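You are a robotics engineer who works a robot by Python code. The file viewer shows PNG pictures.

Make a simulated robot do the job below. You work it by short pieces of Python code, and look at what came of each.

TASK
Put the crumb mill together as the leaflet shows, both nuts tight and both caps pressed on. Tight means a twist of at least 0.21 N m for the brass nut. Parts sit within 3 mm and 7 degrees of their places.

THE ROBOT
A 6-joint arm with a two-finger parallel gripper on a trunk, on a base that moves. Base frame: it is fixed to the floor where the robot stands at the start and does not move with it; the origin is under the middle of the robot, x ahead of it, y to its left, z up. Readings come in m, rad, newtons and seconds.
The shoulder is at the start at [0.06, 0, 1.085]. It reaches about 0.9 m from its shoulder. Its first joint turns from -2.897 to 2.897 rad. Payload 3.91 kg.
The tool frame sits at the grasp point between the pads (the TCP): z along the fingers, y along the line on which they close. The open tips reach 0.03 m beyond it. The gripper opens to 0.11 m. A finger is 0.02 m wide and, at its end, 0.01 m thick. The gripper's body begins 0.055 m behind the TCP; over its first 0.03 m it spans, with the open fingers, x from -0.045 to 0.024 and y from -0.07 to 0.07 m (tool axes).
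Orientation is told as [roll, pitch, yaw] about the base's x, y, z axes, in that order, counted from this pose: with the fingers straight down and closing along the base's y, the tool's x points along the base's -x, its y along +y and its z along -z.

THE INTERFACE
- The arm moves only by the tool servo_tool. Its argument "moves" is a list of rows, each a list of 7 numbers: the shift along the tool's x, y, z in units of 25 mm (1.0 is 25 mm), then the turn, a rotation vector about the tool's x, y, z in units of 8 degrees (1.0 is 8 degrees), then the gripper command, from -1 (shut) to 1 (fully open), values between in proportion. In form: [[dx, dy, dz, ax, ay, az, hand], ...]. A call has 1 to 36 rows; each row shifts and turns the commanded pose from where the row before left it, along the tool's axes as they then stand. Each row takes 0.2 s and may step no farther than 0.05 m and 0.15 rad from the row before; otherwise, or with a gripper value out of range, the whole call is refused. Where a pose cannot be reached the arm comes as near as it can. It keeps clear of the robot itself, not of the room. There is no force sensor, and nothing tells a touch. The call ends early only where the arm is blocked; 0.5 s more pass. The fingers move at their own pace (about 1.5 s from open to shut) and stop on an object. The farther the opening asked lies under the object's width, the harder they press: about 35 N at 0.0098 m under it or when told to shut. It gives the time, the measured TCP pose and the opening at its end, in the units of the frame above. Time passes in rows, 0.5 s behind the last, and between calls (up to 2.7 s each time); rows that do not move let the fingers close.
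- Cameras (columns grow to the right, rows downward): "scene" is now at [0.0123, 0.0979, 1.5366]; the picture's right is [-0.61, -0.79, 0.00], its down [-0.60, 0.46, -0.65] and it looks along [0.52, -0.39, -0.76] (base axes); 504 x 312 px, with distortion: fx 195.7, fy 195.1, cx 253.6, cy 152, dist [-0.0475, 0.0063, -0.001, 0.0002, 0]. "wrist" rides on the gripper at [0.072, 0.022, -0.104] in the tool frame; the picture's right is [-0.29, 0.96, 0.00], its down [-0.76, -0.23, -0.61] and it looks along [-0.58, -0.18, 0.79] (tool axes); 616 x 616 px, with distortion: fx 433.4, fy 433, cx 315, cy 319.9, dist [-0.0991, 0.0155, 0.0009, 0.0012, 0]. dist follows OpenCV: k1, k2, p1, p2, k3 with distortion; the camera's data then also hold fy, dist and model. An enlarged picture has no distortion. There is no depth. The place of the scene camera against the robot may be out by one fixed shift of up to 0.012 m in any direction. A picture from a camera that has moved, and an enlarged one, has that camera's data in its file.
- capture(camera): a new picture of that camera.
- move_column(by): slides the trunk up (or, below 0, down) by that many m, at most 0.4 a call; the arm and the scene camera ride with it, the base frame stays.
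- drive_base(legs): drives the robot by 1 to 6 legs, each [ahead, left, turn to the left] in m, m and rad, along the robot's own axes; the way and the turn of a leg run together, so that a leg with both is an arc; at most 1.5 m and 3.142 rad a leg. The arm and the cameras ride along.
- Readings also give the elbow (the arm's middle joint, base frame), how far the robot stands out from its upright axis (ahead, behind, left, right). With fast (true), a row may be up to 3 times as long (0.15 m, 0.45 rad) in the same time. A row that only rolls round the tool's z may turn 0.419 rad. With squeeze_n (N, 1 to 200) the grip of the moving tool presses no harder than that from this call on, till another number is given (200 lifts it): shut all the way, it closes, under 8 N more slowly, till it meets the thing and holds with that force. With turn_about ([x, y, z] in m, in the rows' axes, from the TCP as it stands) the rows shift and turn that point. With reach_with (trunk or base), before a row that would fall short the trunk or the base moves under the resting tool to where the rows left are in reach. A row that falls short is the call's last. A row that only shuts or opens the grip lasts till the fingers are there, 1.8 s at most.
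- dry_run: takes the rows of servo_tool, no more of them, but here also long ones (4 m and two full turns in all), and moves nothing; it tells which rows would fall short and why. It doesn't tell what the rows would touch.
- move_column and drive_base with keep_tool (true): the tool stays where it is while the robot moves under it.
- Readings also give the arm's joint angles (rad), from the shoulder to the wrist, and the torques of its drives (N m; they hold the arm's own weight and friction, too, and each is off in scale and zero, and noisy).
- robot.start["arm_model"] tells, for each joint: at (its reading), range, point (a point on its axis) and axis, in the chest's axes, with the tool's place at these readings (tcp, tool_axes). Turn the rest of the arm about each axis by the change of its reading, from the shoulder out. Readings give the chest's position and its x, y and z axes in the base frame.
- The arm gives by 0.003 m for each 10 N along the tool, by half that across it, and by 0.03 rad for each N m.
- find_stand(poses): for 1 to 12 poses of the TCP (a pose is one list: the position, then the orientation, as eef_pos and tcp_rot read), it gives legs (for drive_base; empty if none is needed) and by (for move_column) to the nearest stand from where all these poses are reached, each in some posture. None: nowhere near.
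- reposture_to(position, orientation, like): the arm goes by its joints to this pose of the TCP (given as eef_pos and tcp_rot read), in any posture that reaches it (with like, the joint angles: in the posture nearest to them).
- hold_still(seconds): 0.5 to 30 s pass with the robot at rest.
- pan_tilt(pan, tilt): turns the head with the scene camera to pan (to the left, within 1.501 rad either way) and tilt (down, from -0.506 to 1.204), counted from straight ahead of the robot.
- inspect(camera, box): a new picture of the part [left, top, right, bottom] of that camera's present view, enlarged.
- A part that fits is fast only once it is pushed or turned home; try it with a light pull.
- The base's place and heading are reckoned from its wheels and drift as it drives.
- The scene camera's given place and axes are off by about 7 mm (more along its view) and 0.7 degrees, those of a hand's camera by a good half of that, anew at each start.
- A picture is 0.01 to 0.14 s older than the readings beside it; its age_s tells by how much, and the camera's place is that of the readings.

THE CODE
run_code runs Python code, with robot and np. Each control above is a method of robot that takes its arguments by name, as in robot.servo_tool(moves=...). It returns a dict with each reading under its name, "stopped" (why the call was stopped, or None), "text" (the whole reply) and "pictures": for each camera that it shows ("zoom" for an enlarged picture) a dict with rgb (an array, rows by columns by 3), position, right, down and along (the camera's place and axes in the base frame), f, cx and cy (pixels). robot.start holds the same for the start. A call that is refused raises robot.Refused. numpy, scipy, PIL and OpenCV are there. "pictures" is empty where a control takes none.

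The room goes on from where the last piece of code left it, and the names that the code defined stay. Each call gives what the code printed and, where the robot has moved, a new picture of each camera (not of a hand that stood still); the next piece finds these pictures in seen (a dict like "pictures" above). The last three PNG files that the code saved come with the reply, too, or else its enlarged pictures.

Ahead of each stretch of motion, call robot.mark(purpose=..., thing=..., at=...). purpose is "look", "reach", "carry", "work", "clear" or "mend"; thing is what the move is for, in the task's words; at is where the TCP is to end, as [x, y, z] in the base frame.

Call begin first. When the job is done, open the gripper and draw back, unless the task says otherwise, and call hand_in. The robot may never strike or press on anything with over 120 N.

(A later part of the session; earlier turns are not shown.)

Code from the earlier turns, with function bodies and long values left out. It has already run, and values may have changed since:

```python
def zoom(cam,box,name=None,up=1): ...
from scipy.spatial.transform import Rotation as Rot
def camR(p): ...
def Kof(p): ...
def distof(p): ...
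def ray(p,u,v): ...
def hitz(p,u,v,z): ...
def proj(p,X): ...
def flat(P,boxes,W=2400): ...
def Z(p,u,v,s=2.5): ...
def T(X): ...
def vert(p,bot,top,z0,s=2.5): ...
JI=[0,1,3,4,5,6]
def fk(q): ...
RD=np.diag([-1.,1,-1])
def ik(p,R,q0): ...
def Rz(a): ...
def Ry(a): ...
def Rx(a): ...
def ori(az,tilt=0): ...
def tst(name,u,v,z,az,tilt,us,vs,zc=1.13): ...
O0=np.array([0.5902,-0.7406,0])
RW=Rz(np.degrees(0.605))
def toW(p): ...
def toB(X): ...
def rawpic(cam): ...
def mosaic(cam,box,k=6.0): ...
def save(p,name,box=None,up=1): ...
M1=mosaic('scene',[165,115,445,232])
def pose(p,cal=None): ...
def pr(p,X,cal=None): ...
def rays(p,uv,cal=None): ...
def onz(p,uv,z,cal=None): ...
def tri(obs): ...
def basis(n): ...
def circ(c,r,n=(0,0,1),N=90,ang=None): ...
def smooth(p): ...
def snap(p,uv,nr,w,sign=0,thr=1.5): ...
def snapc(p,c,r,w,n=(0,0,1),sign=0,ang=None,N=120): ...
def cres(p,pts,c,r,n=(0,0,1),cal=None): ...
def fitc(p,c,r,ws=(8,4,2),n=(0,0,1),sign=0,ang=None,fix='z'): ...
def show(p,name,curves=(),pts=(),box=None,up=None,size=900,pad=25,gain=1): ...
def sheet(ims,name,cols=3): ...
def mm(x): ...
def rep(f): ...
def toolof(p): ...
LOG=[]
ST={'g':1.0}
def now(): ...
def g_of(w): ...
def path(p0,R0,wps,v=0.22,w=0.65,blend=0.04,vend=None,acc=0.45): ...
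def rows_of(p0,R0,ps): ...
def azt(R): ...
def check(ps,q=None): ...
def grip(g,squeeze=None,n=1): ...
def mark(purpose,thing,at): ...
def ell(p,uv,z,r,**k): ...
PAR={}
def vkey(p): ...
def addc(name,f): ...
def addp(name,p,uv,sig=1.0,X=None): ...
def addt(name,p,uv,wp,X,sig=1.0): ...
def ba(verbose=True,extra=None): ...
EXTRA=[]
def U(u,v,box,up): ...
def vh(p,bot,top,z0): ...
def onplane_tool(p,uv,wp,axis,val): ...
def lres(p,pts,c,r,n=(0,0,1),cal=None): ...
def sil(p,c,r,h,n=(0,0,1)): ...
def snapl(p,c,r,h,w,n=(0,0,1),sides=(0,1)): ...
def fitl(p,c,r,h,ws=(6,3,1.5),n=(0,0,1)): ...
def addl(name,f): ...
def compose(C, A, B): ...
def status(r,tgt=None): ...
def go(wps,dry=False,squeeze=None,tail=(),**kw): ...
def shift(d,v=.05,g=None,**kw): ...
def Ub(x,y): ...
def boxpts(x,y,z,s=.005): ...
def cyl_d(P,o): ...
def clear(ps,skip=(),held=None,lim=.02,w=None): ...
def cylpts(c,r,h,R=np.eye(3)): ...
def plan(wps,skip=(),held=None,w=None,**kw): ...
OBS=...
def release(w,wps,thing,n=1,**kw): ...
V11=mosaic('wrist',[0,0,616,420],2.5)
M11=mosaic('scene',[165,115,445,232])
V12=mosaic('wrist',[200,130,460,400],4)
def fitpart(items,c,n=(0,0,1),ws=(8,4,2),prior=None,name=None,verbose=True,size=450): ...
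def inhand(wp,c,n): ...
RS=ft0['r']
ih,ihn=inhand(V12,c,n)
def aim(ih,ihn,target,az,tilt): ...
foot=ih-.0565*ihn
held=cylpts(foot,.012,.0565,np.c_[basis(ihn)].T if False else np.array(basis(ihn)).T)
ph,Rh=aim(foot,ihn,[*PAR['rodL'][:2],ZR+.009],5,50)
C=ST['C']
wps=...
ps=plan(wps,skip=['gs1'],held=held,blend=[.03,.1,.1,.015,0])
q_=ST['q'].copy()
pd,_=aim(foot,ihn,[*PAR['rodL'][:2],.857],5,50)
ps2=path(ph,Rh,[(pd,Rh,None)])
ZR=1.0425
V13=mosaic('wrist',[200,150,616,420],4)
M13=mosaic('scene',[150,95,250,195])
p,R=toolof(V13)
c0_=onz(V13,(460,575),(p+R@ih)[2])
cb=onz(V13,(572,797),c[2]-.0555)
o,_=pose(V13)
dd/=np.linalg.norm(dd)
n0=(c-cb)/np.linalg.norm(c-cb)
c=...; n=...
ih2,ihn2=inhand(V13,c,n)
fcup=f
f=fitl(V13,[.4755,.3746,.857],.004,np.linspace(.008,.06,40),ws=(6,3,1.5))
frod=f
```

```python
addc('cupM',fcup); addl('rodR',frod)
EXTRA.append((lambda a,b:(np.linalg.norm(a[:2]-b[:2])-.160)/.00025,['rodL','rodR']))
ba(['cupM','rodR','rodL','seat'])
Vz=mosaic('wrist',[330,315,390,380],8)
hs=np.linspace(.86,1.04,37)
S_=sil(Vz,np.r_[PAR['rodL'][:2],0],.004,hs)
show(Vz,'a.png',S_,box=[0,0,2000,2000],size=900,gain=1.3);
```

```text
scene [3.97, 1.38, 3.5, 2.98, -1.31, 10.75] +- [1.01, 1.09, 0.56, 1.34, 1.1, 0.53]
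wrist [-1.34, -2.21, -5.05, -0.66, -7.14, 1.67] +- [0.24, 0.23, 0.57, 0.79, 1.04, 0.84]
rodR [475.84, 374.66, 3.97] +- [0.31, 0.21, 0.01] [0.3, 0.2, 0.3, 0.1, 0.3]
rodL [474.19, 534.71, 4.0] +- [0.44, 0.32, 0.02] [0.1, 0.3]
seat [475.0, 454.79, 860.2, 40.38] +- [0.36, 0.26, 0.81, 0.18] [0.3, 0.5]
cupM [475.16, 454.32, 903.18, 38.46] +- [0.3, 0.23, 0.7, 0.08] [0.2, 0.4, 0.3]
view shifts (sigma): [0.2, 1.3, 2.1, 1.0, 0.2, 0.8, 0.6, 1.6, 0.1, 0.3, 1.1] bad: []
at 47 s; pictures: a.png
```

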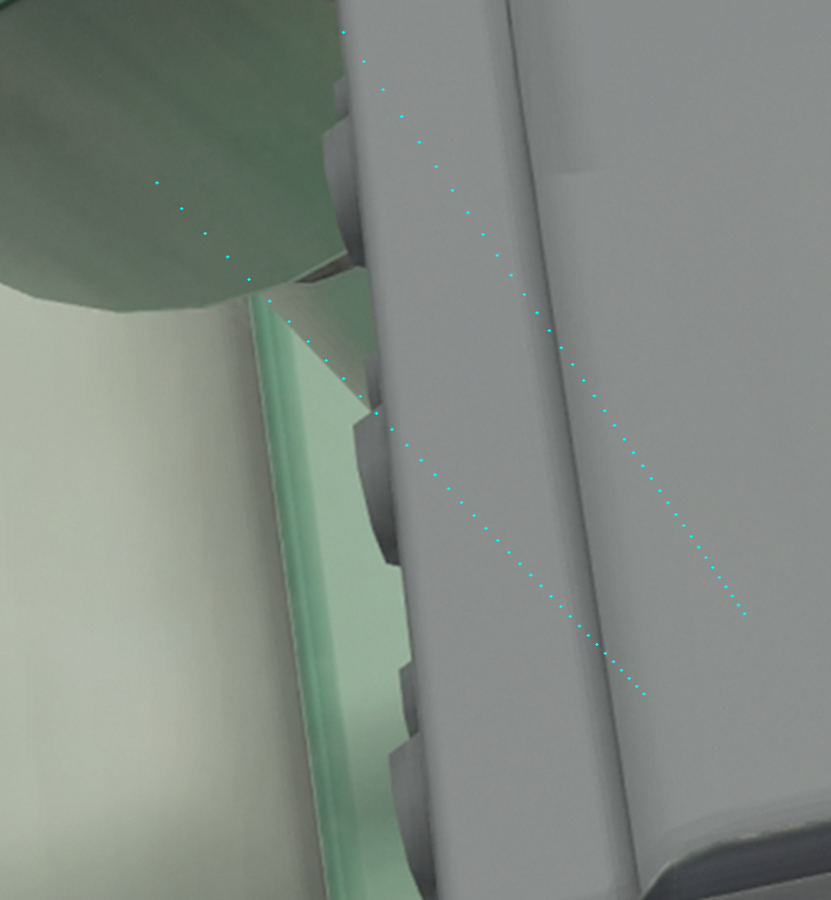

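```python
def fit_gs(V,ih,ihn,name='a.png',ws=(14,7,3,1.5),hole=True):
    p,R=toolof(V); az=azt(R)[0]
    it=[(V,'c',0,RS,0,None),(V,'c',-.056,RS,0,np.linspace(az+120,az+190,50)),(V,'l',np.linspace(-.054,-.028,30),RS,(0,))]
    if hole: it.append((V,'c',0,.00455,1,None))
    c,n=fitpart(it,p+R@ih,R@ihn,ws=ws,name=name,size=700); a,b=inhand(V,c,n); print('in hand',mm(a),b.round(4),'foot',mm(c-.0565*n)); return a,b,c,n
ih,ihn,c,n=fit_gs(V13,ih2,ihn2,None)
p,R=now(); off=p-ST['C'][0]
ph,Rh=aim(ih-.0565*ihn,ihn,[*PAR['rodL'][:2],ZR+.0025],5,50)
go([(ph-off*.7,Rh,None,.04)],w=.2,tail=[ST['g']])
V14=mosaic('wrist',[260,225,400,380],6)
ih,ihn,c,n=fit_gs(V14,ih,ihn); print('foot-rod',mm(c-.0565*n-np.r_[PAR['rodL'][:2],ZR]))
```

```text
fit [473.47, 535.2, 1109.49] lean deg [-3.83 -0.26] [(109, 0.89, -0.05), (42, 0.98, -0.03), (30, 1.0, 0.03), (120, 1.0, 0.1)]
in hand [9.38, -0.47, 5.55] [ 0.724   0.0027 -0.6898] foot [477.23, 535.46, 1053.11]
t=49.0 stop=None tcp=[464.09, 534.29, 1099.12] az/tilt/roll=[5.21, 46.4, 0.32] open=21.8 meas-cmd=[0.58, 1.28, 0.71] [-0.16, -0.03, 0.21]
   q [-1.117, 0.864, 0.927, -0.81, 1.031, -1.799] tau [1.63, -20.77, -10.84, -0.87, -0.2, -0.06] chest z 1.0857
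fit [474.46, 535.71, 1102.13] lean deg [-0.02  0.17] [(108, 0.91, -0.21), (44, 0.93, -0.2), (30, 1.0, 0.1), (120, 0.98, 0.21)]
in hand [9.39, -0.45, 5.5] [ 0.7241  0.0025 -0.6897] foot [474.48, 535.54, 1045.63]
foot-rod [0.29, 0.83, 3.13]
at 49 s; pictures: scene, wrist, a.png
```

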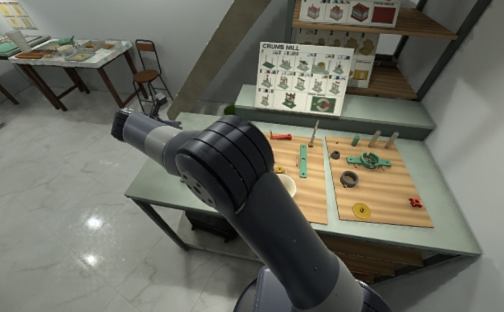

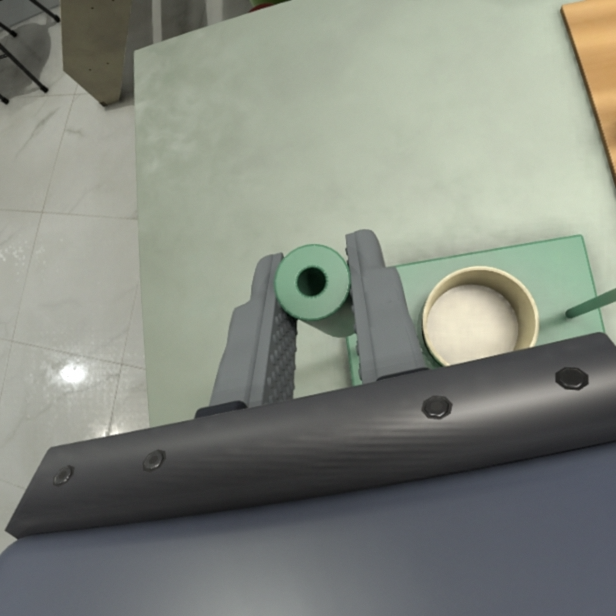

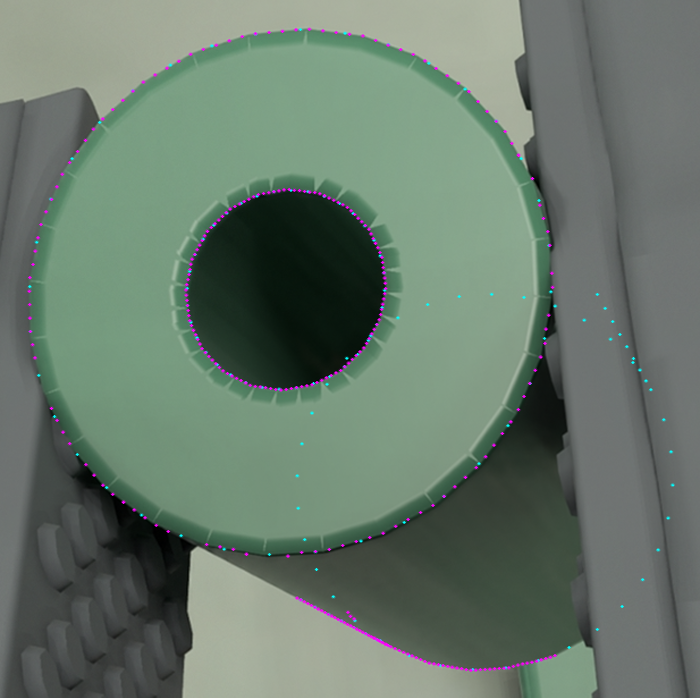

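```python
C=ST['C']
go([(C[0]+[-.00025,-.0006,-.002],C[1],None,.02),(C[0]+[-.00025,-.0006,-.014],C[1],None,.02)],blend=.001)
V15=mosaic('wrist',[260,225,400,380],6)
ih,ihn,c,n=fit_gs(V15,ih,ihn); print('foot-rod',mm(c-.0565*n-np.r_[PAR['rodL'][:2],ZR]))
```

```text
t=50.1 stop=None tcp=[464.23, 533.95, 1086.12] az/tilt/roll=[5.22, 46.41, 0.32] open=21.8 meas-cmd=[0.97, 1.54, 1.71] [-0.17, -0.03, 0.22]
   q [-1.115, 0.876, 0.949, -0.826, 1.005, -1.77] tau [0.78, -21.21, -9.92, -0.93, -0.1, -0.04] chest z 1.0857
fit [474.6, 535.37, 1089.13] lean deg [-0.05  0.19] [(108, 0.93, -0.18), (42, 0.95, -0.08), (30, 1.0, 0.08), (120, 0.98, 0.22)]
in hand [9.39, -0.46, 5.5] [ 0.7239  0.0023 -0.6899] foot [474.65, 535.19, 1032.63]
foot-rod [0.46, 0.47, -9.87]
at 50 s; pictures: scene, wrist, a.png
```

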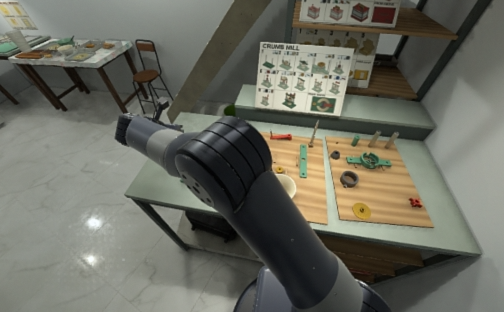

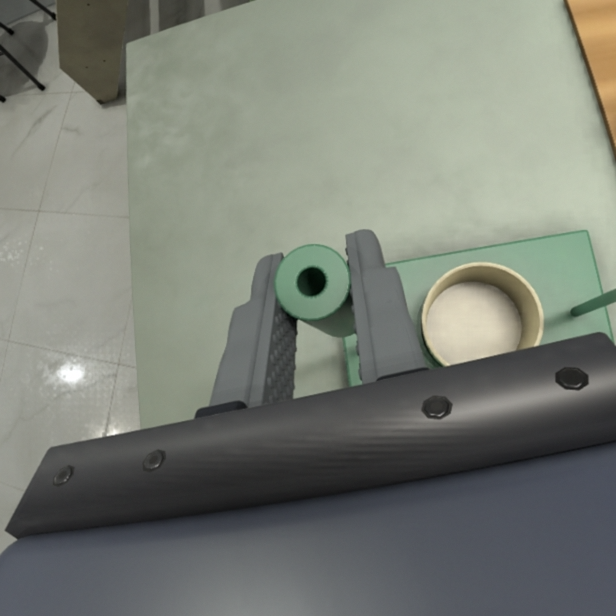

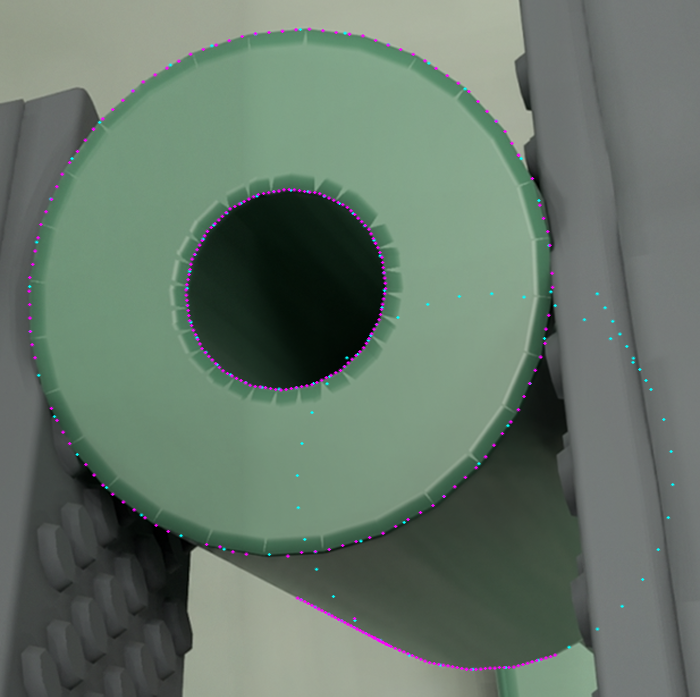

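```python
C=ST['C']; zc_foot=(C[0]+C[1]@(ih-.0565*ihn))[2]
wps=[(C[0]+[.0001,.0003,-.05],C[1],None,.05),(C[0]+[.0001,.0003,.875-zc_foot],C[1],None,.08),(C[0]+[.0001,.0003,.857-zc_foot],C[1],None,.03)]
clear(path(*C,wps),w=.022,lim=.03)
go(wps,blend=.005)
V16=mosaic('wrist',[0,0,616,420],2.5); save(V16,'b.png',up=.8)
V16z=mosaic('wrist',[260,225,400,380],6)
ih,ihn,c,n=fit_gs(V16z,ih,ihn,hole=False); print('foot-rod',mm(c-.0565*n-np.r_[PAR['rodL'][:2],.857]))
```

```text
clearance mm: {'rodL/finger': (5.3, 0.06), 'cup/finger': (10.6, 0.94), 'rodL/cam': (15.7, 0.88), 'plate/finger': (25.5, 0.94), 'rodL/body': (26.2, 0.5)}
t=53.6 stop=None tcp=[464.44, 533.12, 913.08] az/tilt/roll=[5.17, 46.41, 0.18] open=21.8 meas-cmd=[1.08, 0.41, 2.58] [-0.02, -0.03, 0.17]
   q [-1.114, 1.129, 1.035, -1.042, 0.799, -1.422] tau [1.66, -21.43, -6.24, -0.61, 0.87, 0.02] chest z 1.0857
fit [474.54, 534.54, 917.2] lean deg [-1.02  0.11] [(101, 0.92, -0.0), (41, 0.93, 0.01), (30, 1.0, -0.01)]
in hand [10.02, -0.49, 4.54] [ 7.122e-01 -4.000e-04 -7.020e-01] foot [475.54, 534.43, 860.71]
foot-rod [1.35, -0.28, 3.71]
at 54 s; pictures: scene, wrist, b.png, a.png
```

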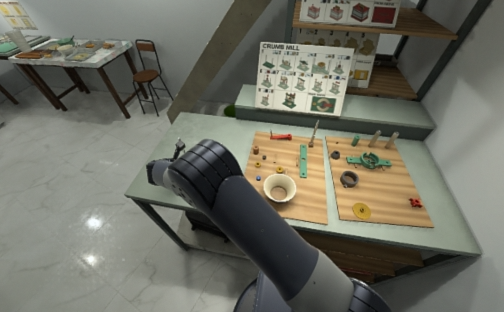

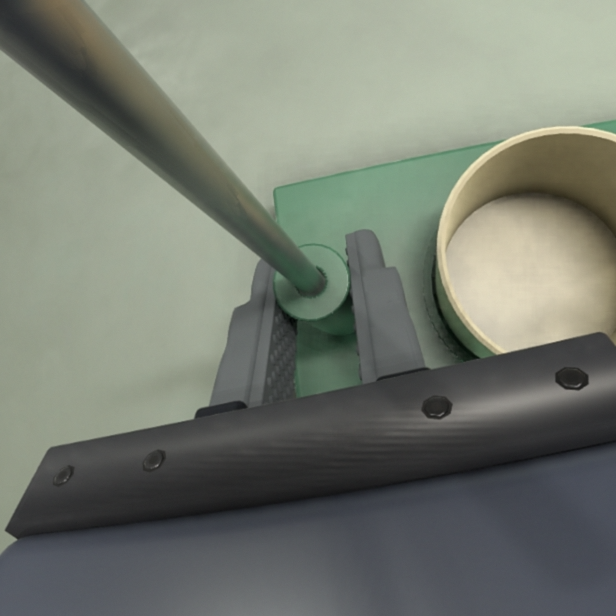

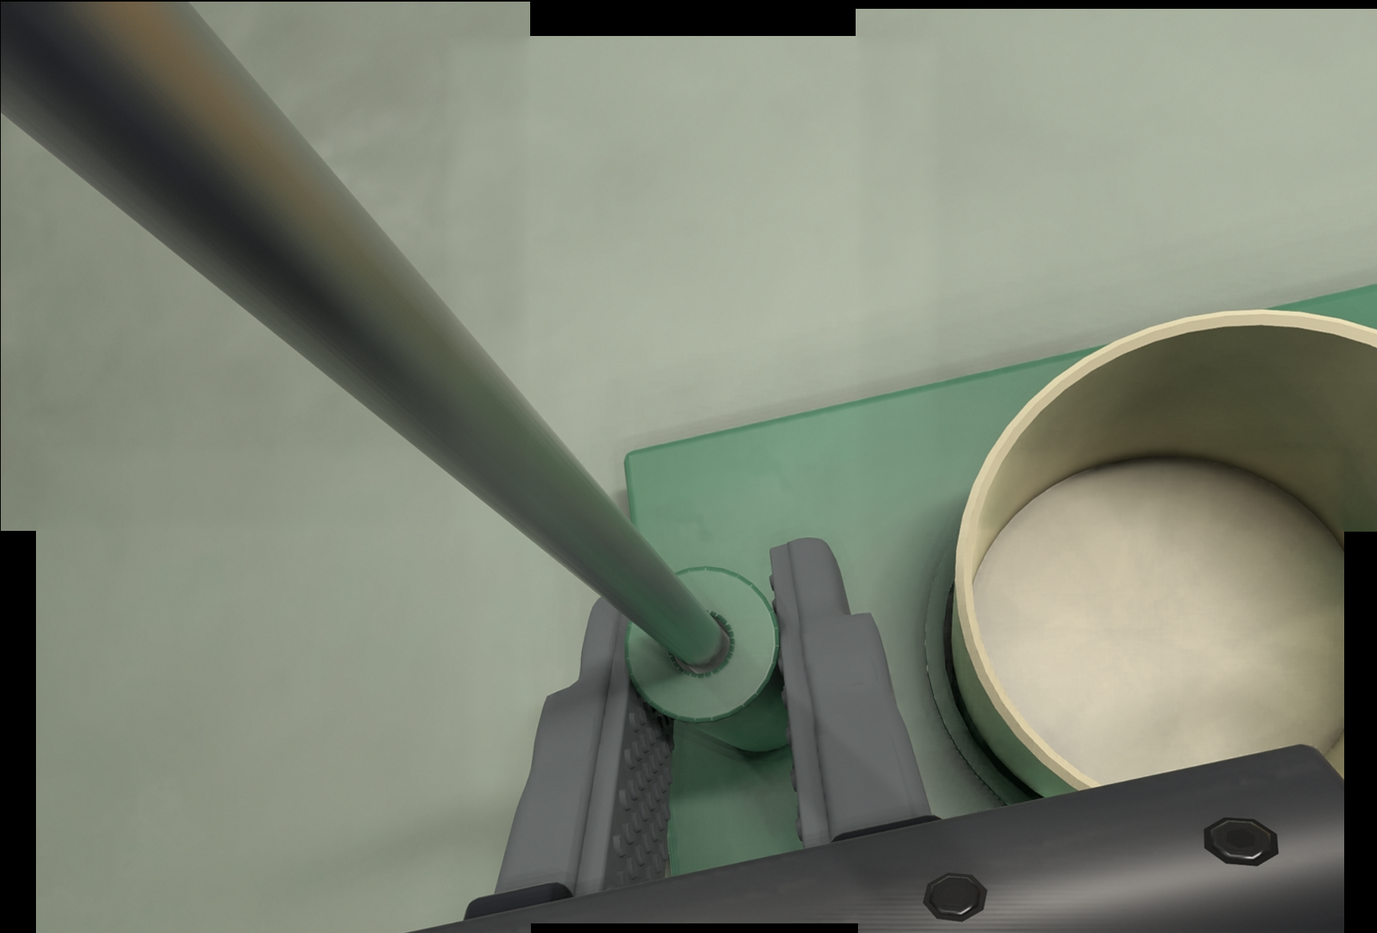

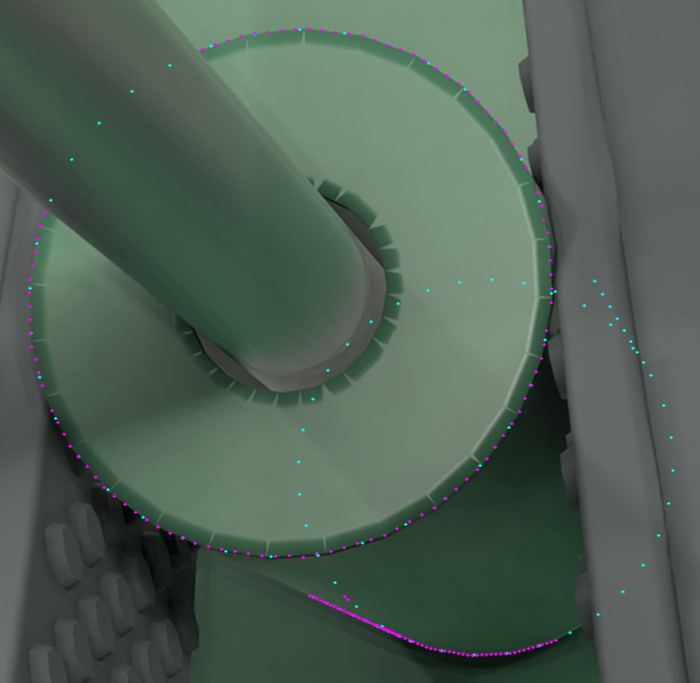

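```python
f=fitl(V16,np.r_[PAR['rodL'][:2],.92],.004,np.linspace(.005,.07,40),ws=(10,5,2)); print(rep(f),f['n'])
C=ST['C']
release(.036,[(C[0]-C[1]@[0,0,.035]+[-.012,0,.0],C[1],None,.12)],'green spacer',n=1)
V17=mosaic('wrist',[0,0,616,420],2.5); save(V17,'b.png',up=.8)
f1=fitl(V17,np.r_[PAR['rodL'][:2],.92],.004,np.linspace(.005,.07,40),ws=(10,5,2)); print(rep(f1),f1['n'])
f2=fitc(V17,np.r_[PAR['rodL'][:2],.914],RS,ws=(10,5,2),fix='r'); print(rep(f2))
f3=fitc(V17,PAR['cupM'][:3],.03846,ws=(8,4,2),sign=1); print(rep(f3))
```

```text
c=[474.44, 534.4, 920.0] d=7.78 frac=0.89 rms=0.18 [ 5.20533994e-04 -6.53112877e-04  1.00000000e+00]
t=55.1 stop=None tcp=[426.11, 531.31, 936.79] az/tilt/roll=[5.36, 46.33, 0.3] open=36.3 meas-cmd=[0.01, 0.74, 2.16] [-0.15, 0.05, 0.35]
   q [-1.175, 1.047, 1.126, -1.038, 0.838, -1.381] tau [0.66, -21.58, -8.68, -0.58, 0.33, 0.01] chest z 1.0857
c=[474.1, 534.96, 920.0] d=7.70 frac=0.97 rms=0.22 [ 2.27312975e-04 -5.88742776e-04  1.00000000e+00]
c=[477.25, 535.76, 910.94] d=24.02 frac=0.54 rms=0.44
c=[476.93, 454.48, 903.18] d=77.44 frac=0.97 rms=0.21
at 55 s; pictures: scene, wrist, b.png
```

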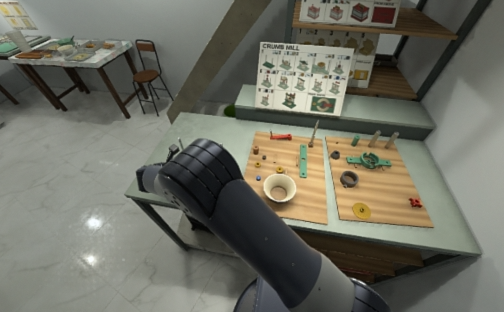

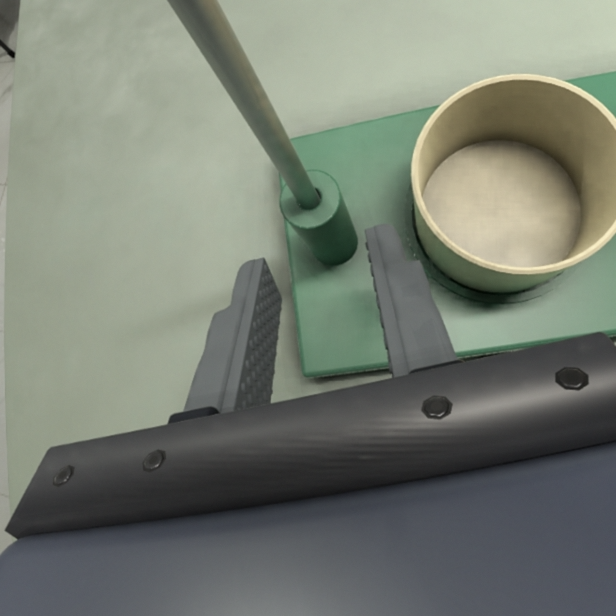

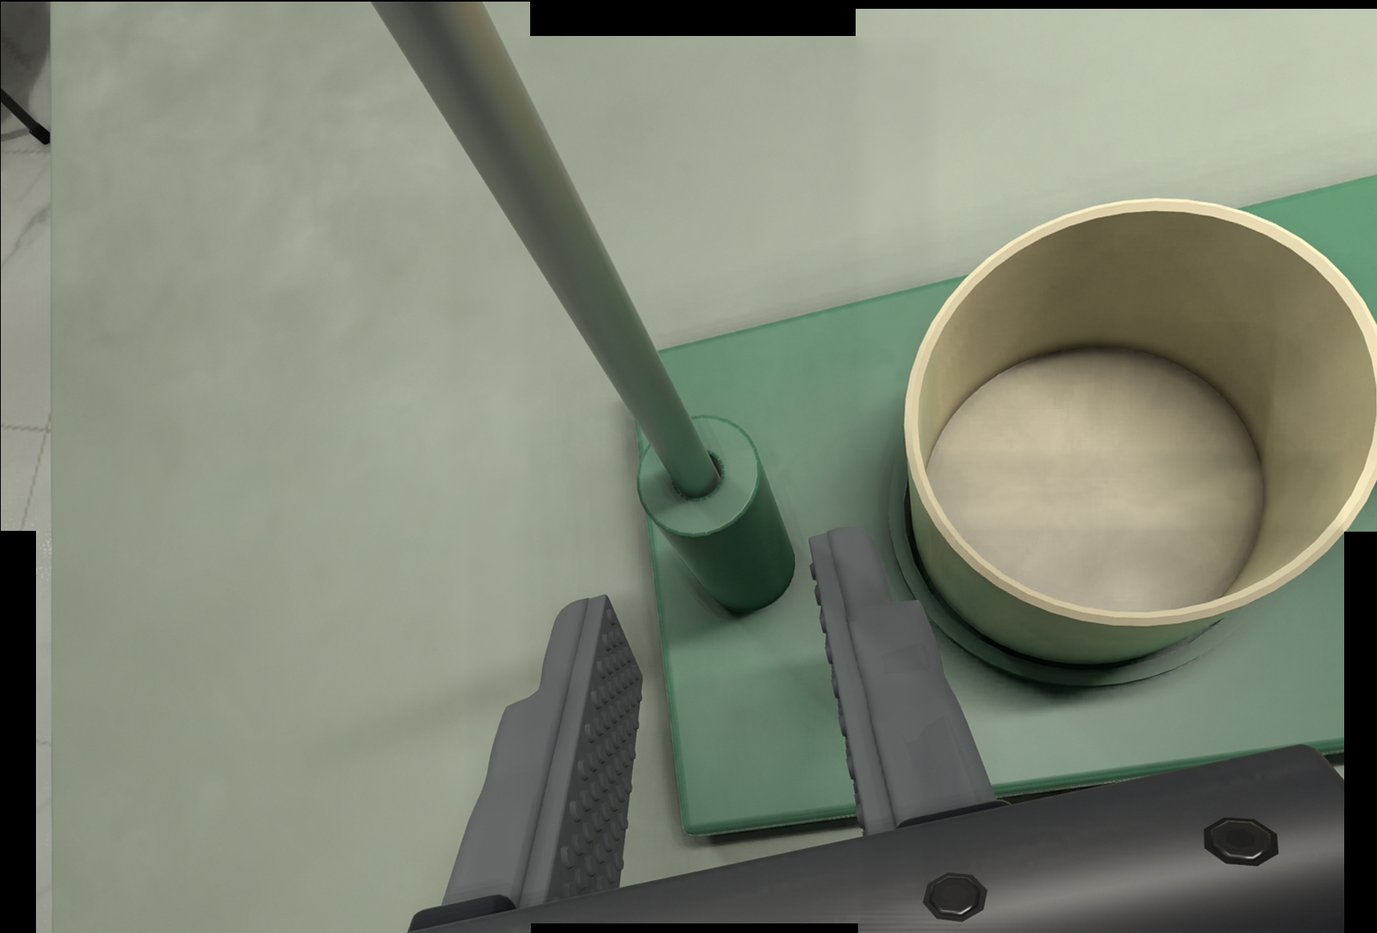

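```python
OBS['gsL']=(.4742,.5347,.012,0,.915)
Rg=ori(328,50); G=np.r_[PAR['gs2h'][:2],.885]; tg=G-Rg@[0,0,.013]; hov=tg-Rg@[0,0,.04]+[0,0,.02]
C=ST['C']
wps=[([.375,.50,.975],ori(2,47),None),([.385,.28,1.0],ori(350,48),g_of(.046)),([.58,-.04,.99],ori(334,50),None),(hov,Rg,None),(tg,Rg,None,.08)]
ps=plan(wps,blend=[.05,.1,.1,.02,0])
```

```text
26 rows
[[-1.18  1.03  1.15 -1.04  0.85 -1.36  0.    0.03]
 [-1.23  0.89  1.33 -1.05  0.9  -1.25  0.    0.11]
 [-1.19  0.74  1.58 -1.13  0.88 -1.11  0.    0.12]
 [-1.1   0.61  1.8  -1.21  0.84 -1.01  0.    0.1 ]
 [-0.94  0.52  1.95 -1.32  0.78 -0.94  0.    0.09]
 [-0.72  0.49  2.01 -1.47  0.68 -0.91  0.    0.12]
 [-0.48  0.51  2.01 -1.64  0.58 -0.89  0.    0.12]
 [-0.26  0.55  1.94 -1.77  0.49 -0.89  0.    0.11]
 [-0.08  0.65  1.8  -1.81  0.41 -0.95  0.    0.08]
 [ 0.04  0.8   1.58 -1.72  0.35 -1.11  0.    0.12]
 [ 0.12  0.97  1.3  -1.44  0.32 -1.43  0.    0.18]
 [ 0.15  1.07  1.16 -1.32  0.32 -1.56  0.    0.05]
 [ 0.16  1.15  1.08 -1.32  0.31 -1.57  0.    0.04]
 [ 0.17  1.18  1.05 -1.31  0.31 -1.58  0.    0.03]] max err/step 0.0 0.18
every row is in reach
clearance mm: {'gs2/finger': (11.0, 0.97)}
at 55 s; pictures: scene, wrist
```

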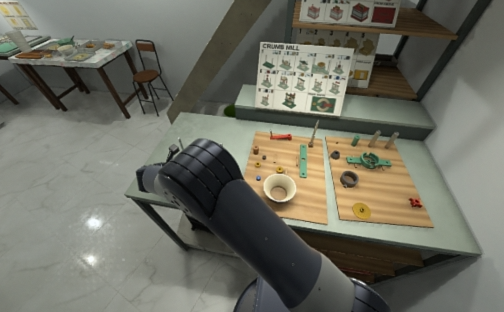

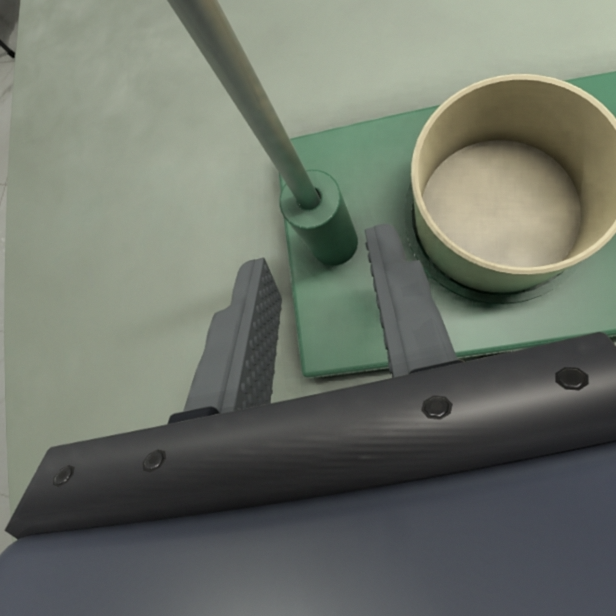

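```python
mark('reach','green spacer',tg)
go(wps,blend=[.05,.1,.1,.02,0])
V18=mosaic('wrist',[200,0,616,420],2.5)
fh=fitc(V18,PAR['gs2h'][:3],.0045,ws=(10,5,2),sign=1); print(rep(fh))
M18=mosaic('scene',[165,115,340,232])
for n_ in('rodL','rodR'):
    a=fitl(M18,np.r_[PAR[n_][:2],.857],.004,np.linspace(.075,.16,40),ws=(2,1.5)); b_=fitl(M1,np.r_[PAR[n_][:2],.857],.004,np.linspace(.075,.16,40),ws=(2,1.5)); print(n_,mm(a['c']+.12*a['n']-b_['c']-.12*b_['n']))
for M_ in (M1,M11,M18):
    print([rep(fitc(M_,np.r_[PAR[n_][:2],ZR],.003,ws=(2,1.5,1.2),sign=-1)) for n_ in('rodL','rodR')])
if fh['frac']>.8 and np.linalg.norm(fh['c'][:2]-G[:2])<.003:
    grip(g_of(.0175),squeeze=18)
    V19=mosaic('wrist',[260,215,400,380],6); p,R=toolof(V19)
    ih,ihn,c,n=fit_gs(V19,R.T@(fh['c']-p),R.T@[0,0,1.],ws=(24,12,6,3,1.5))
```

```text
t=60.7 stop=None tcp=[760.42, -176.21, 896.6] az/tilt/roll=[328.02, 50.2, 0.28] open=44.7 meas-cmd=[2.84, -0.53, 3.25] [-0.34, -0.02, 0.02]
   q [0.161, 1.168, 1.056, -1.314, 0.314, -1.58] tau [0.99, -22.14, -8.69, -0.31, 0.1, 0.06] chest z 1.0849
c=[767.2, -181.01, 900.87] d=7.08 frac=0.28 rms=0.40
rodL [-0.1, 0.12, 0.0]
rodR [-0.06, 0.12, 0.0]
['c=[474.56, 534.87, 1042.5] d=6.01 frac=1.00 rms=0.16', 'c=[476.02, 374.65, 1042.5] d=5.78 frac=1.00 rms=0.20']
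['c=[474.53, 534.96, 1042.5] d=5.92 frac=1.00 rms=0.14', 'c=[476.0, 374.68, 1042.5] d=5.85 frac=1.00 rms=0.16']
['c=[474.35, 534.96, 1042.5] d=5.95 frac=1.00 rms=0.18', 'c=[476.04, 374.82, 1042.5] d=5.80 frac=1.00 rms=0.19']
at 61 s; pictures: scene, wrist, 299_zoom.png, 300_zoom.png, 301_zoom.png
```

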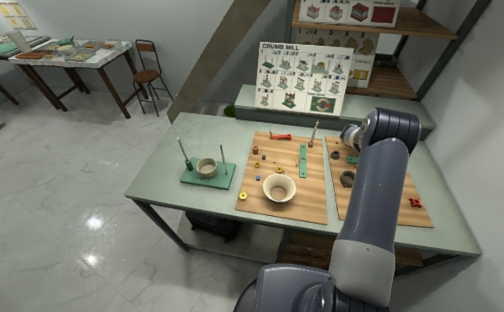

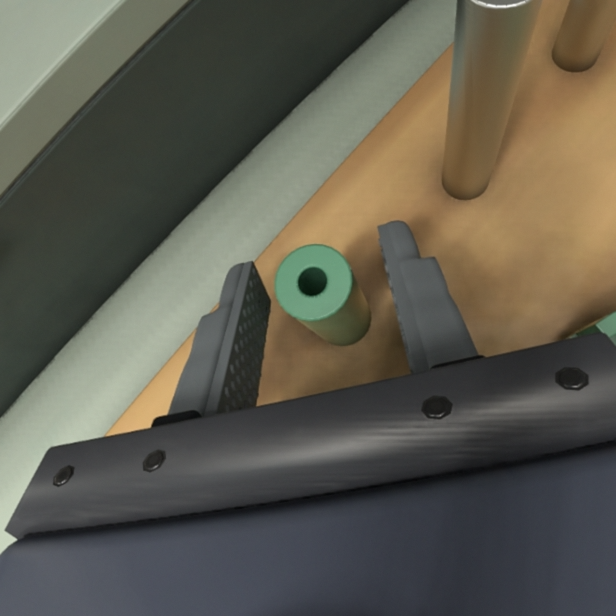

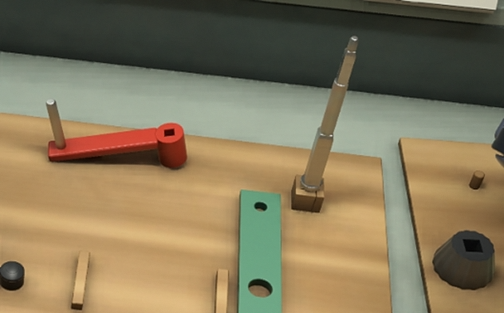

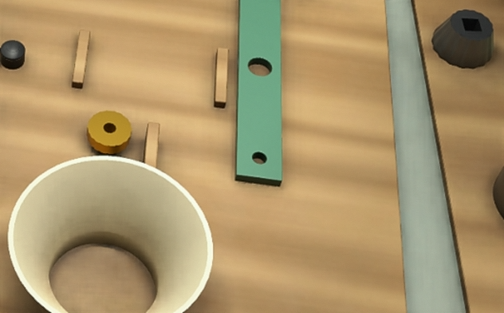

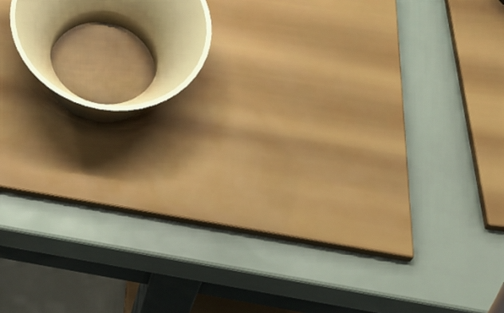

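```python
ft=fitc(V18,PAR['gs2h'][:3],RS,ws=(8,4,2)); print(rep(ft))
grip(g_of(.018),squeeze=16)
V19=mosaic('wrist',[260,215,400,380],6); p,R=toolof(V19)
ih,ihn,c,n=fit_gs(V19,R.T@(ft['c']-p),R.T@[0,0,1.],ws=(24,12,6,3,1.5))
```

```text
c=[769.0, -181.47, 900.87] d=24.30 frac=1.00 rms=0.26
t=62.7 stop=None tcp=[759.55, -176.91, 895.97] az/tilt/roll=[328.08, 50.25, 0.19] open=23.5 meas-cmd=[1.97, -1.22, 2.61] [-0.29, -0.11, 0.08]
   q [0.161, 1.166, 1.059, -1.321, 0.314, -1.573] tau [-0.16, -22.61, -8.44, -0.38, -0.08, 0.01] chest z 1.0848
fit [767.42, -181.25, 901.11] lean deg [0.02 0.14] [(119, 0.99, -0.16), (43, 0.84, -0.01), (30, 1.0, -0.03), (120, 0.96, 0.28)]
in hand [9.69, -0.46, 3.61] [ 0.7682  0.001  -0.6402] foot [767.4, -181.39, 844.61]
at 63 s; pictures: scene, wrist, a.png
```

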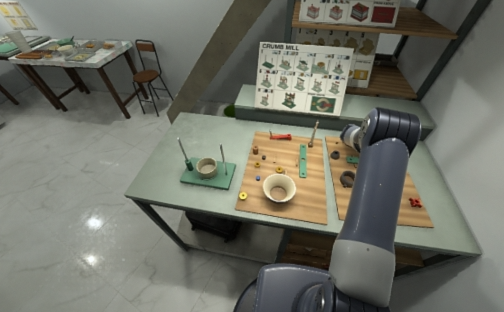

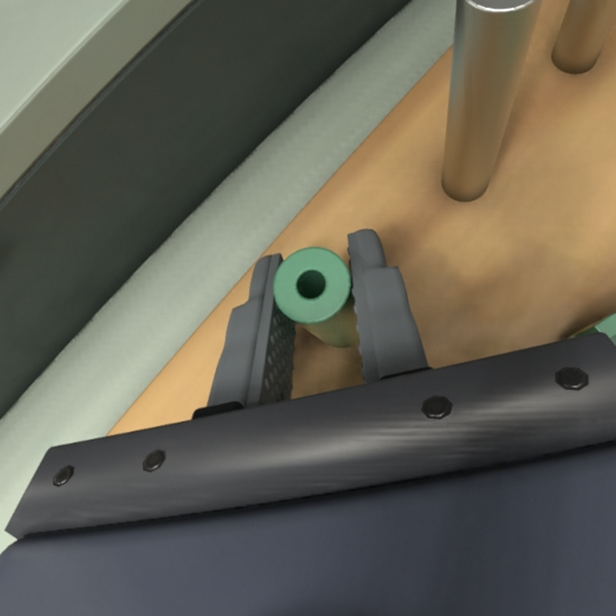

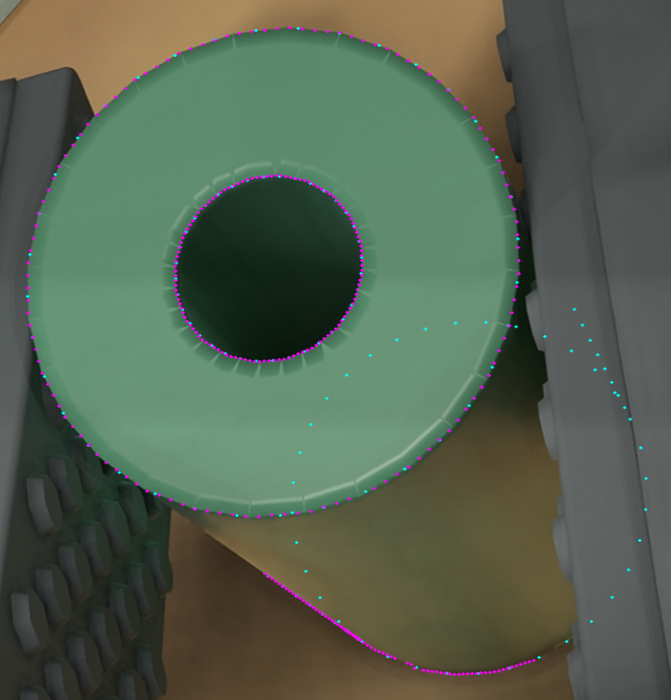

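```python
for V_,i in((V19,-1),(V18,-2),(V17,-3),(V16,-4),(V13,-7),(V12,-8),(V11,-9)):
    p,R=toolof(V_); l=LOG[i]; q=np.array(l[3]['joint angles']); Rc=RW.T@np.array(l[3]['chest axes']).T; ch=RW.T@(np.array(l[3]['chest position'])-O0); pf,Rf=fk(q)
    Re=RW.T@Rot.from_euler('xyz',l[3]['tcp_rot']).as_matrix()@RD
    print(l[0],'pic-status',mm(p-l[1]),'eef-pic',mm(RW.T@(np.array(l[3]['eef_pos'])-O0)-p),np.degrees(Rot.from_matrix(Re@R.T).as_rotvec()).round(2),'fk-pic',mm(ch+Rc@pf-p),np.degrees(Rot.from_matrix(Rc@Rf@R.T).as_rotvec()).round(2),'chest',mm(ch))
print('now',mm(now()[0]))
V20=mosaic('wrist',[200,0,616,420],2.5)
for V_ in (V11,V18,V20):
    f=fitc(V_,[.7724,-.2612,.8445],.01,ws=(10,5,2),ang=np.linspace(60,200,50)); l=fitl(V_,[.7724,-.2612,.8445],.01,np.linspace(.01,.05,30),ws=(10,5,2)); print(rep(f),'|',rep(l))
    f=fitc(V_,PAR['gs2h'][:3],RS,ws=(20,8,4,2)); print('  gs2',rep(f))
sheet([show(V_,None,[circ(PAR['gs2h'][:3],RS),circ([.7724,-.2612,.8445],.01)],size=600) for V_ in(V11,V18,V20)],'a.png')
```

```text
62.7 pic-status [0.0, 0.0, 0.0] eef-pic [-1.52, 1.06, 0.63] [-0.12  0.01 -0.2 ] fk-pic [-1.13, 1.41, -0.2] [-0.    0.05 -0.08] chest [1.69, 0.17, 1084.8]
60.7 pic-status [0.0, 0.0, 0.0] eef-pic [-1.89, 0.38, -0.1] [-0.07 -0.09 -0.08] fk-pic [-1.53, 0.85, -1.31] [ 0.08  0.01 -0.  ] chest [1.69, 0.17, 1084.9]
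55.1 pic-status [0.0, 0.0, 0.0] eef-pic [-0.75, -0.4, -1.09] [-0.06 -0.03 -0.2 ] fk-pic [-2.17, 0.14, -0.37] [-0.06 -0.04 -0.02] chest [0.31, 1.85, 1085.7]
53.6 pic-status [0.0, 0.0, 0.0] eef-pic [-0.55, 0.93, -1.68] [-0.11  0.11  0.07] fk-pic [-1.3, 0.64, 0.2] [-0.03  0.04  0.02] chest [0.54, 2.18, 1085.7]
46.7 pic-status [0.0, 0.0, 0.0] eef-pic [0.76, -0.24, 0.66] [-0.03 -0.04  0.02] fk-pic [-0.47, 0.1, 2.38] [ 0.04 -0.12  0.01] chest [0.39, 1.8, 1085.7]
41.3 pic-status [0.0, 0.0, 0.0] eef-pic [-0.59, 0.51, 0.12] [ 0.    0.06 -0.05] fk-pic [-0.45, 0.23, 0.66] [-0.04  0.08  0.04] chest [2.27, -0.23, 1086.2]
37.5 pic-status [0.0, 0.0, 0.0] eef-pic [1.2, 0.25, -1.07] [ 0.09  0.1  -0.02] fk-pic [0.72, 0.21, 0.82] [-0.06  0.08  0.01] chest [2.33, -0.15, 1086.1]
now [759.55, -176.91, 895.97]
c=[772.13, -261.53, 844.5] d=20.02 frac=1.00 rms=0.09 | c=[772.02, -261.38, 844.5] d=19.98 frac=1.00 rms=0.19
  gs2 c=[765.95, -181.14, 900.87] d=24.12 frac=0.95 rms=0.37
c=[775.14, -264.75, 844.5] d=24.68 frac=0.54 rms=0.39 | c=[772.62, -261.07, 844.5] d=22.20 frac=0.72 rms=0.38
  gs2 c=[769.0, -181.47, 900.87] d=24.29 frac=1.00 rms=0.26
c=[773.66, -262.04, 844.5] d=20.09 frac=1.00 rms=0.09 | c=[772.91, -260.88, 844.5] d=19.81 frac=0.93 rms=0.16
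  gs2 c=[767.54, -181.24, 900.87] d=24.07 frac=0.99 rms=0.22
at 63 s; pictures: a.png
```

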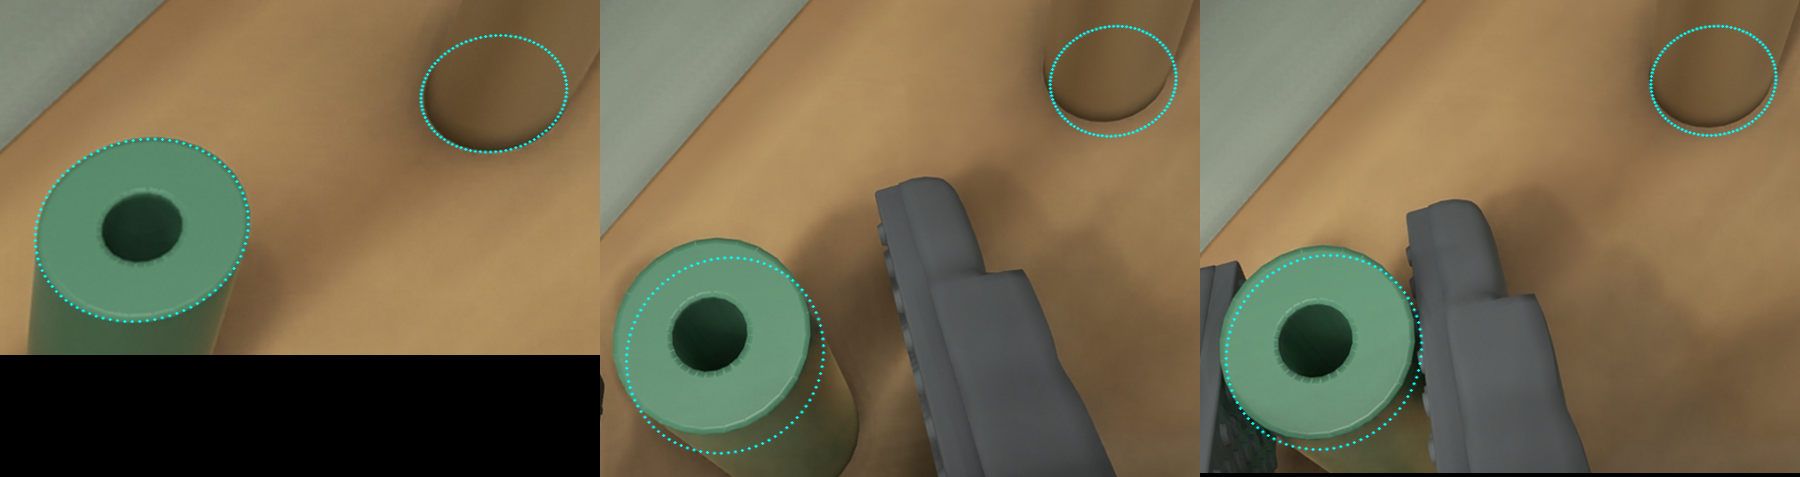

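```python
def three(l):
    d=l[3]; q=np.array(d['joint angles']); Rc=RW.T@np.array(d['chest axes']).T; ch=RW.T@(np.array(d['chest position'])-O0); pf,Rf=fk(q)
    return (l[1],l[2]),(RW.T@(np.array(d['eef_pos'])-O0),RW.T@Rot.from_euler('xyz',d['tcp_rot']).as_matrix()@RD),(ch+Rc@pf,Rc@Rf)
D={k:[] for k in('e-c','f-c','f-e')}
for l in LOG:
    c_,e_,f_=three(l)
    for k,(a,b_) in {'e-c':(e_,c_),'f-c':(f_,c_),'f-e':(f_,e_)}.items():
        D[k].append(np.r_[(a[0]-b_[0])*1e3,c_[1].T@(a[0]-b_[0])*1e3,c_[1].T@Rot.from_matrix(a[1]@b_[1].T).as_rotvec()*1e3])
np.set_printoptions(suppress=True,linewidth=200)
for k,v in D.items(): v=np.array(v); print(k,'mean',v.mean(0).round(2),'sd',v.std(0).round(2))
for l,a,b_ in zip(LOG,D['e-c'],D['f-c']): print(l[0],a[:3].round(1),b_[:3].round(1),a[6:].round(1),b_[6:].round(1))
```

```text
e-c mean [-0.03  0.4  -0.04 -0.42  0.08 -0.2  -0.92 -0.12  0.04] sd [1.01 0.79 0.8  0.82 0.92 0.83 1.56 1.44 1.49]
f-c mean [-0.6   0.34  0.55 -0.18  0.   -0.88 -0.32 -0.61 -0.18] sd [0.8  0.53 0.92 0.92 0.52 0.79 0.89 1.4  1.11]
f-e mean [-0.57 -0.06  0.59  0.24 -0.08 -0.68  0.6  -0.49 -0.21] sd [0.76 0.65 1.02 0.66 0.82 1.04 1.32 1.24 1.49]
9.3 [-0.4 -0.2  1.4] [-0.4  0.1  1.3] [ 0.7 -1.3 -0.8] [ 0.9 -2.4 -0.2]
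10.6 [ 0.3  1.4 -0.3] [-0.1 -0.3 -0.8] [-2.   0.7 -2. ] [ 0.6 -0.8 -0.2]
16.1 [ 1.1 -0.   0.2] [-0.7 -0.2 -0.3] [-1.1  0.9  0.9] [-1.5  0.3  1.1]
18.0 [1.1 1.8 1.8] [0.7 1.3 1. ] [ 2.7 -0.5  0.5] [ 0.5 -1.6  0.9]
19.3 [-0.6  1.7 -0.6] [-0.9  0.6  0.5] [ 2.   2.2 -0.5] [-0.   0.  -1.4]
21.0 [-1.  -0.  -0.2] [-0.4  0.5 -0.2] [-1.9 -2.9 -0.9] [-1.3 -1.7  0.1]
21.6 [-1.  -0.  -0.1] [-0.2 -0.4  0.2] [-1.9 -1.9 -0.9] [-1.  -3.6  2. ]
27.8 [1.  0.1 0.6] [-0.1 -0.4  1. ] [-0.5  2.1  0.6] [ 0.4  1.6 -1.2]
28.8 [ 0.5  0.  -0.1] [-0.2  0.1  1. ] [-2.8  1.2  3.1] [-0.5 -0.1  1.2]
29.4 [ 0.6  0.1 -0. ] [-0.8  0.3  0.4] [-2.7 -0.1  3.4] [-2.2  0.4  0.2]
30.0 [ 2.2 -0.2  0.5] [0.4 0.6 2.1] [-0.4 -0.2 -2.8] [ 1.  -1.5 -2.7]
32.0 [ 0.2  1.8 -0.8] [-0.1  1.4  2. ] [-1.3 -1.7 -0.2] [-0.2 -3.1  0.5]
37.5 [ 1.2  0.3 -1.1] [0.7 0.2 0.8] [ 0.1 -2.2  0.7] [-0.9 -0.8 -1.3]
41.3 [-0.6  0.5  0.1] [-0.5  0.2  0.7] [-0.9 -1.   0.2] [-0.3 -1.  -1.5]
46.7 [ 0.8 -0.2  0.7] [-0.5  0.1  2.4] [-0.1  0.6 -0.7] [0.5 2.2 0.3]
49.0 [-0.5  0.8 -0. ] [-2.2  0.3  0.9] [-0.4  0.1 -0.6] [-1.1 -0.  -1.5]
50.1 [-0.9 -1.3 -0.6] [-1.4 -0.1  0.1] [-0.4  0.1 -0.4] [ 0.   0.9 -0.4]
53.6 [-0.6  0.9 -1.7] [-1.3  0.6  0.2] [-0.3 -2.  -2.1] [ 0.  -0.7 -0.6]
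55.1 [-0.8 -0.4 -1.1] [-2.2  0.1 -0.4] [-3.2  0.5  1.6] [-1.   0.5 -0.6]
60.7 [-1.9  0.4 -0.1] [-1.5  0.9 -1.3] [-1.2  1.9  0.7] [ 0.8 -0.9  0.9]
62.7 [-1.5  1.1  0.6] [-1.1  1.4 -0.2] [-3.8  1.   0.8] [-1.4 -0.7  0.6]
at 63 s; pictures: none, as the robot has not moved
```

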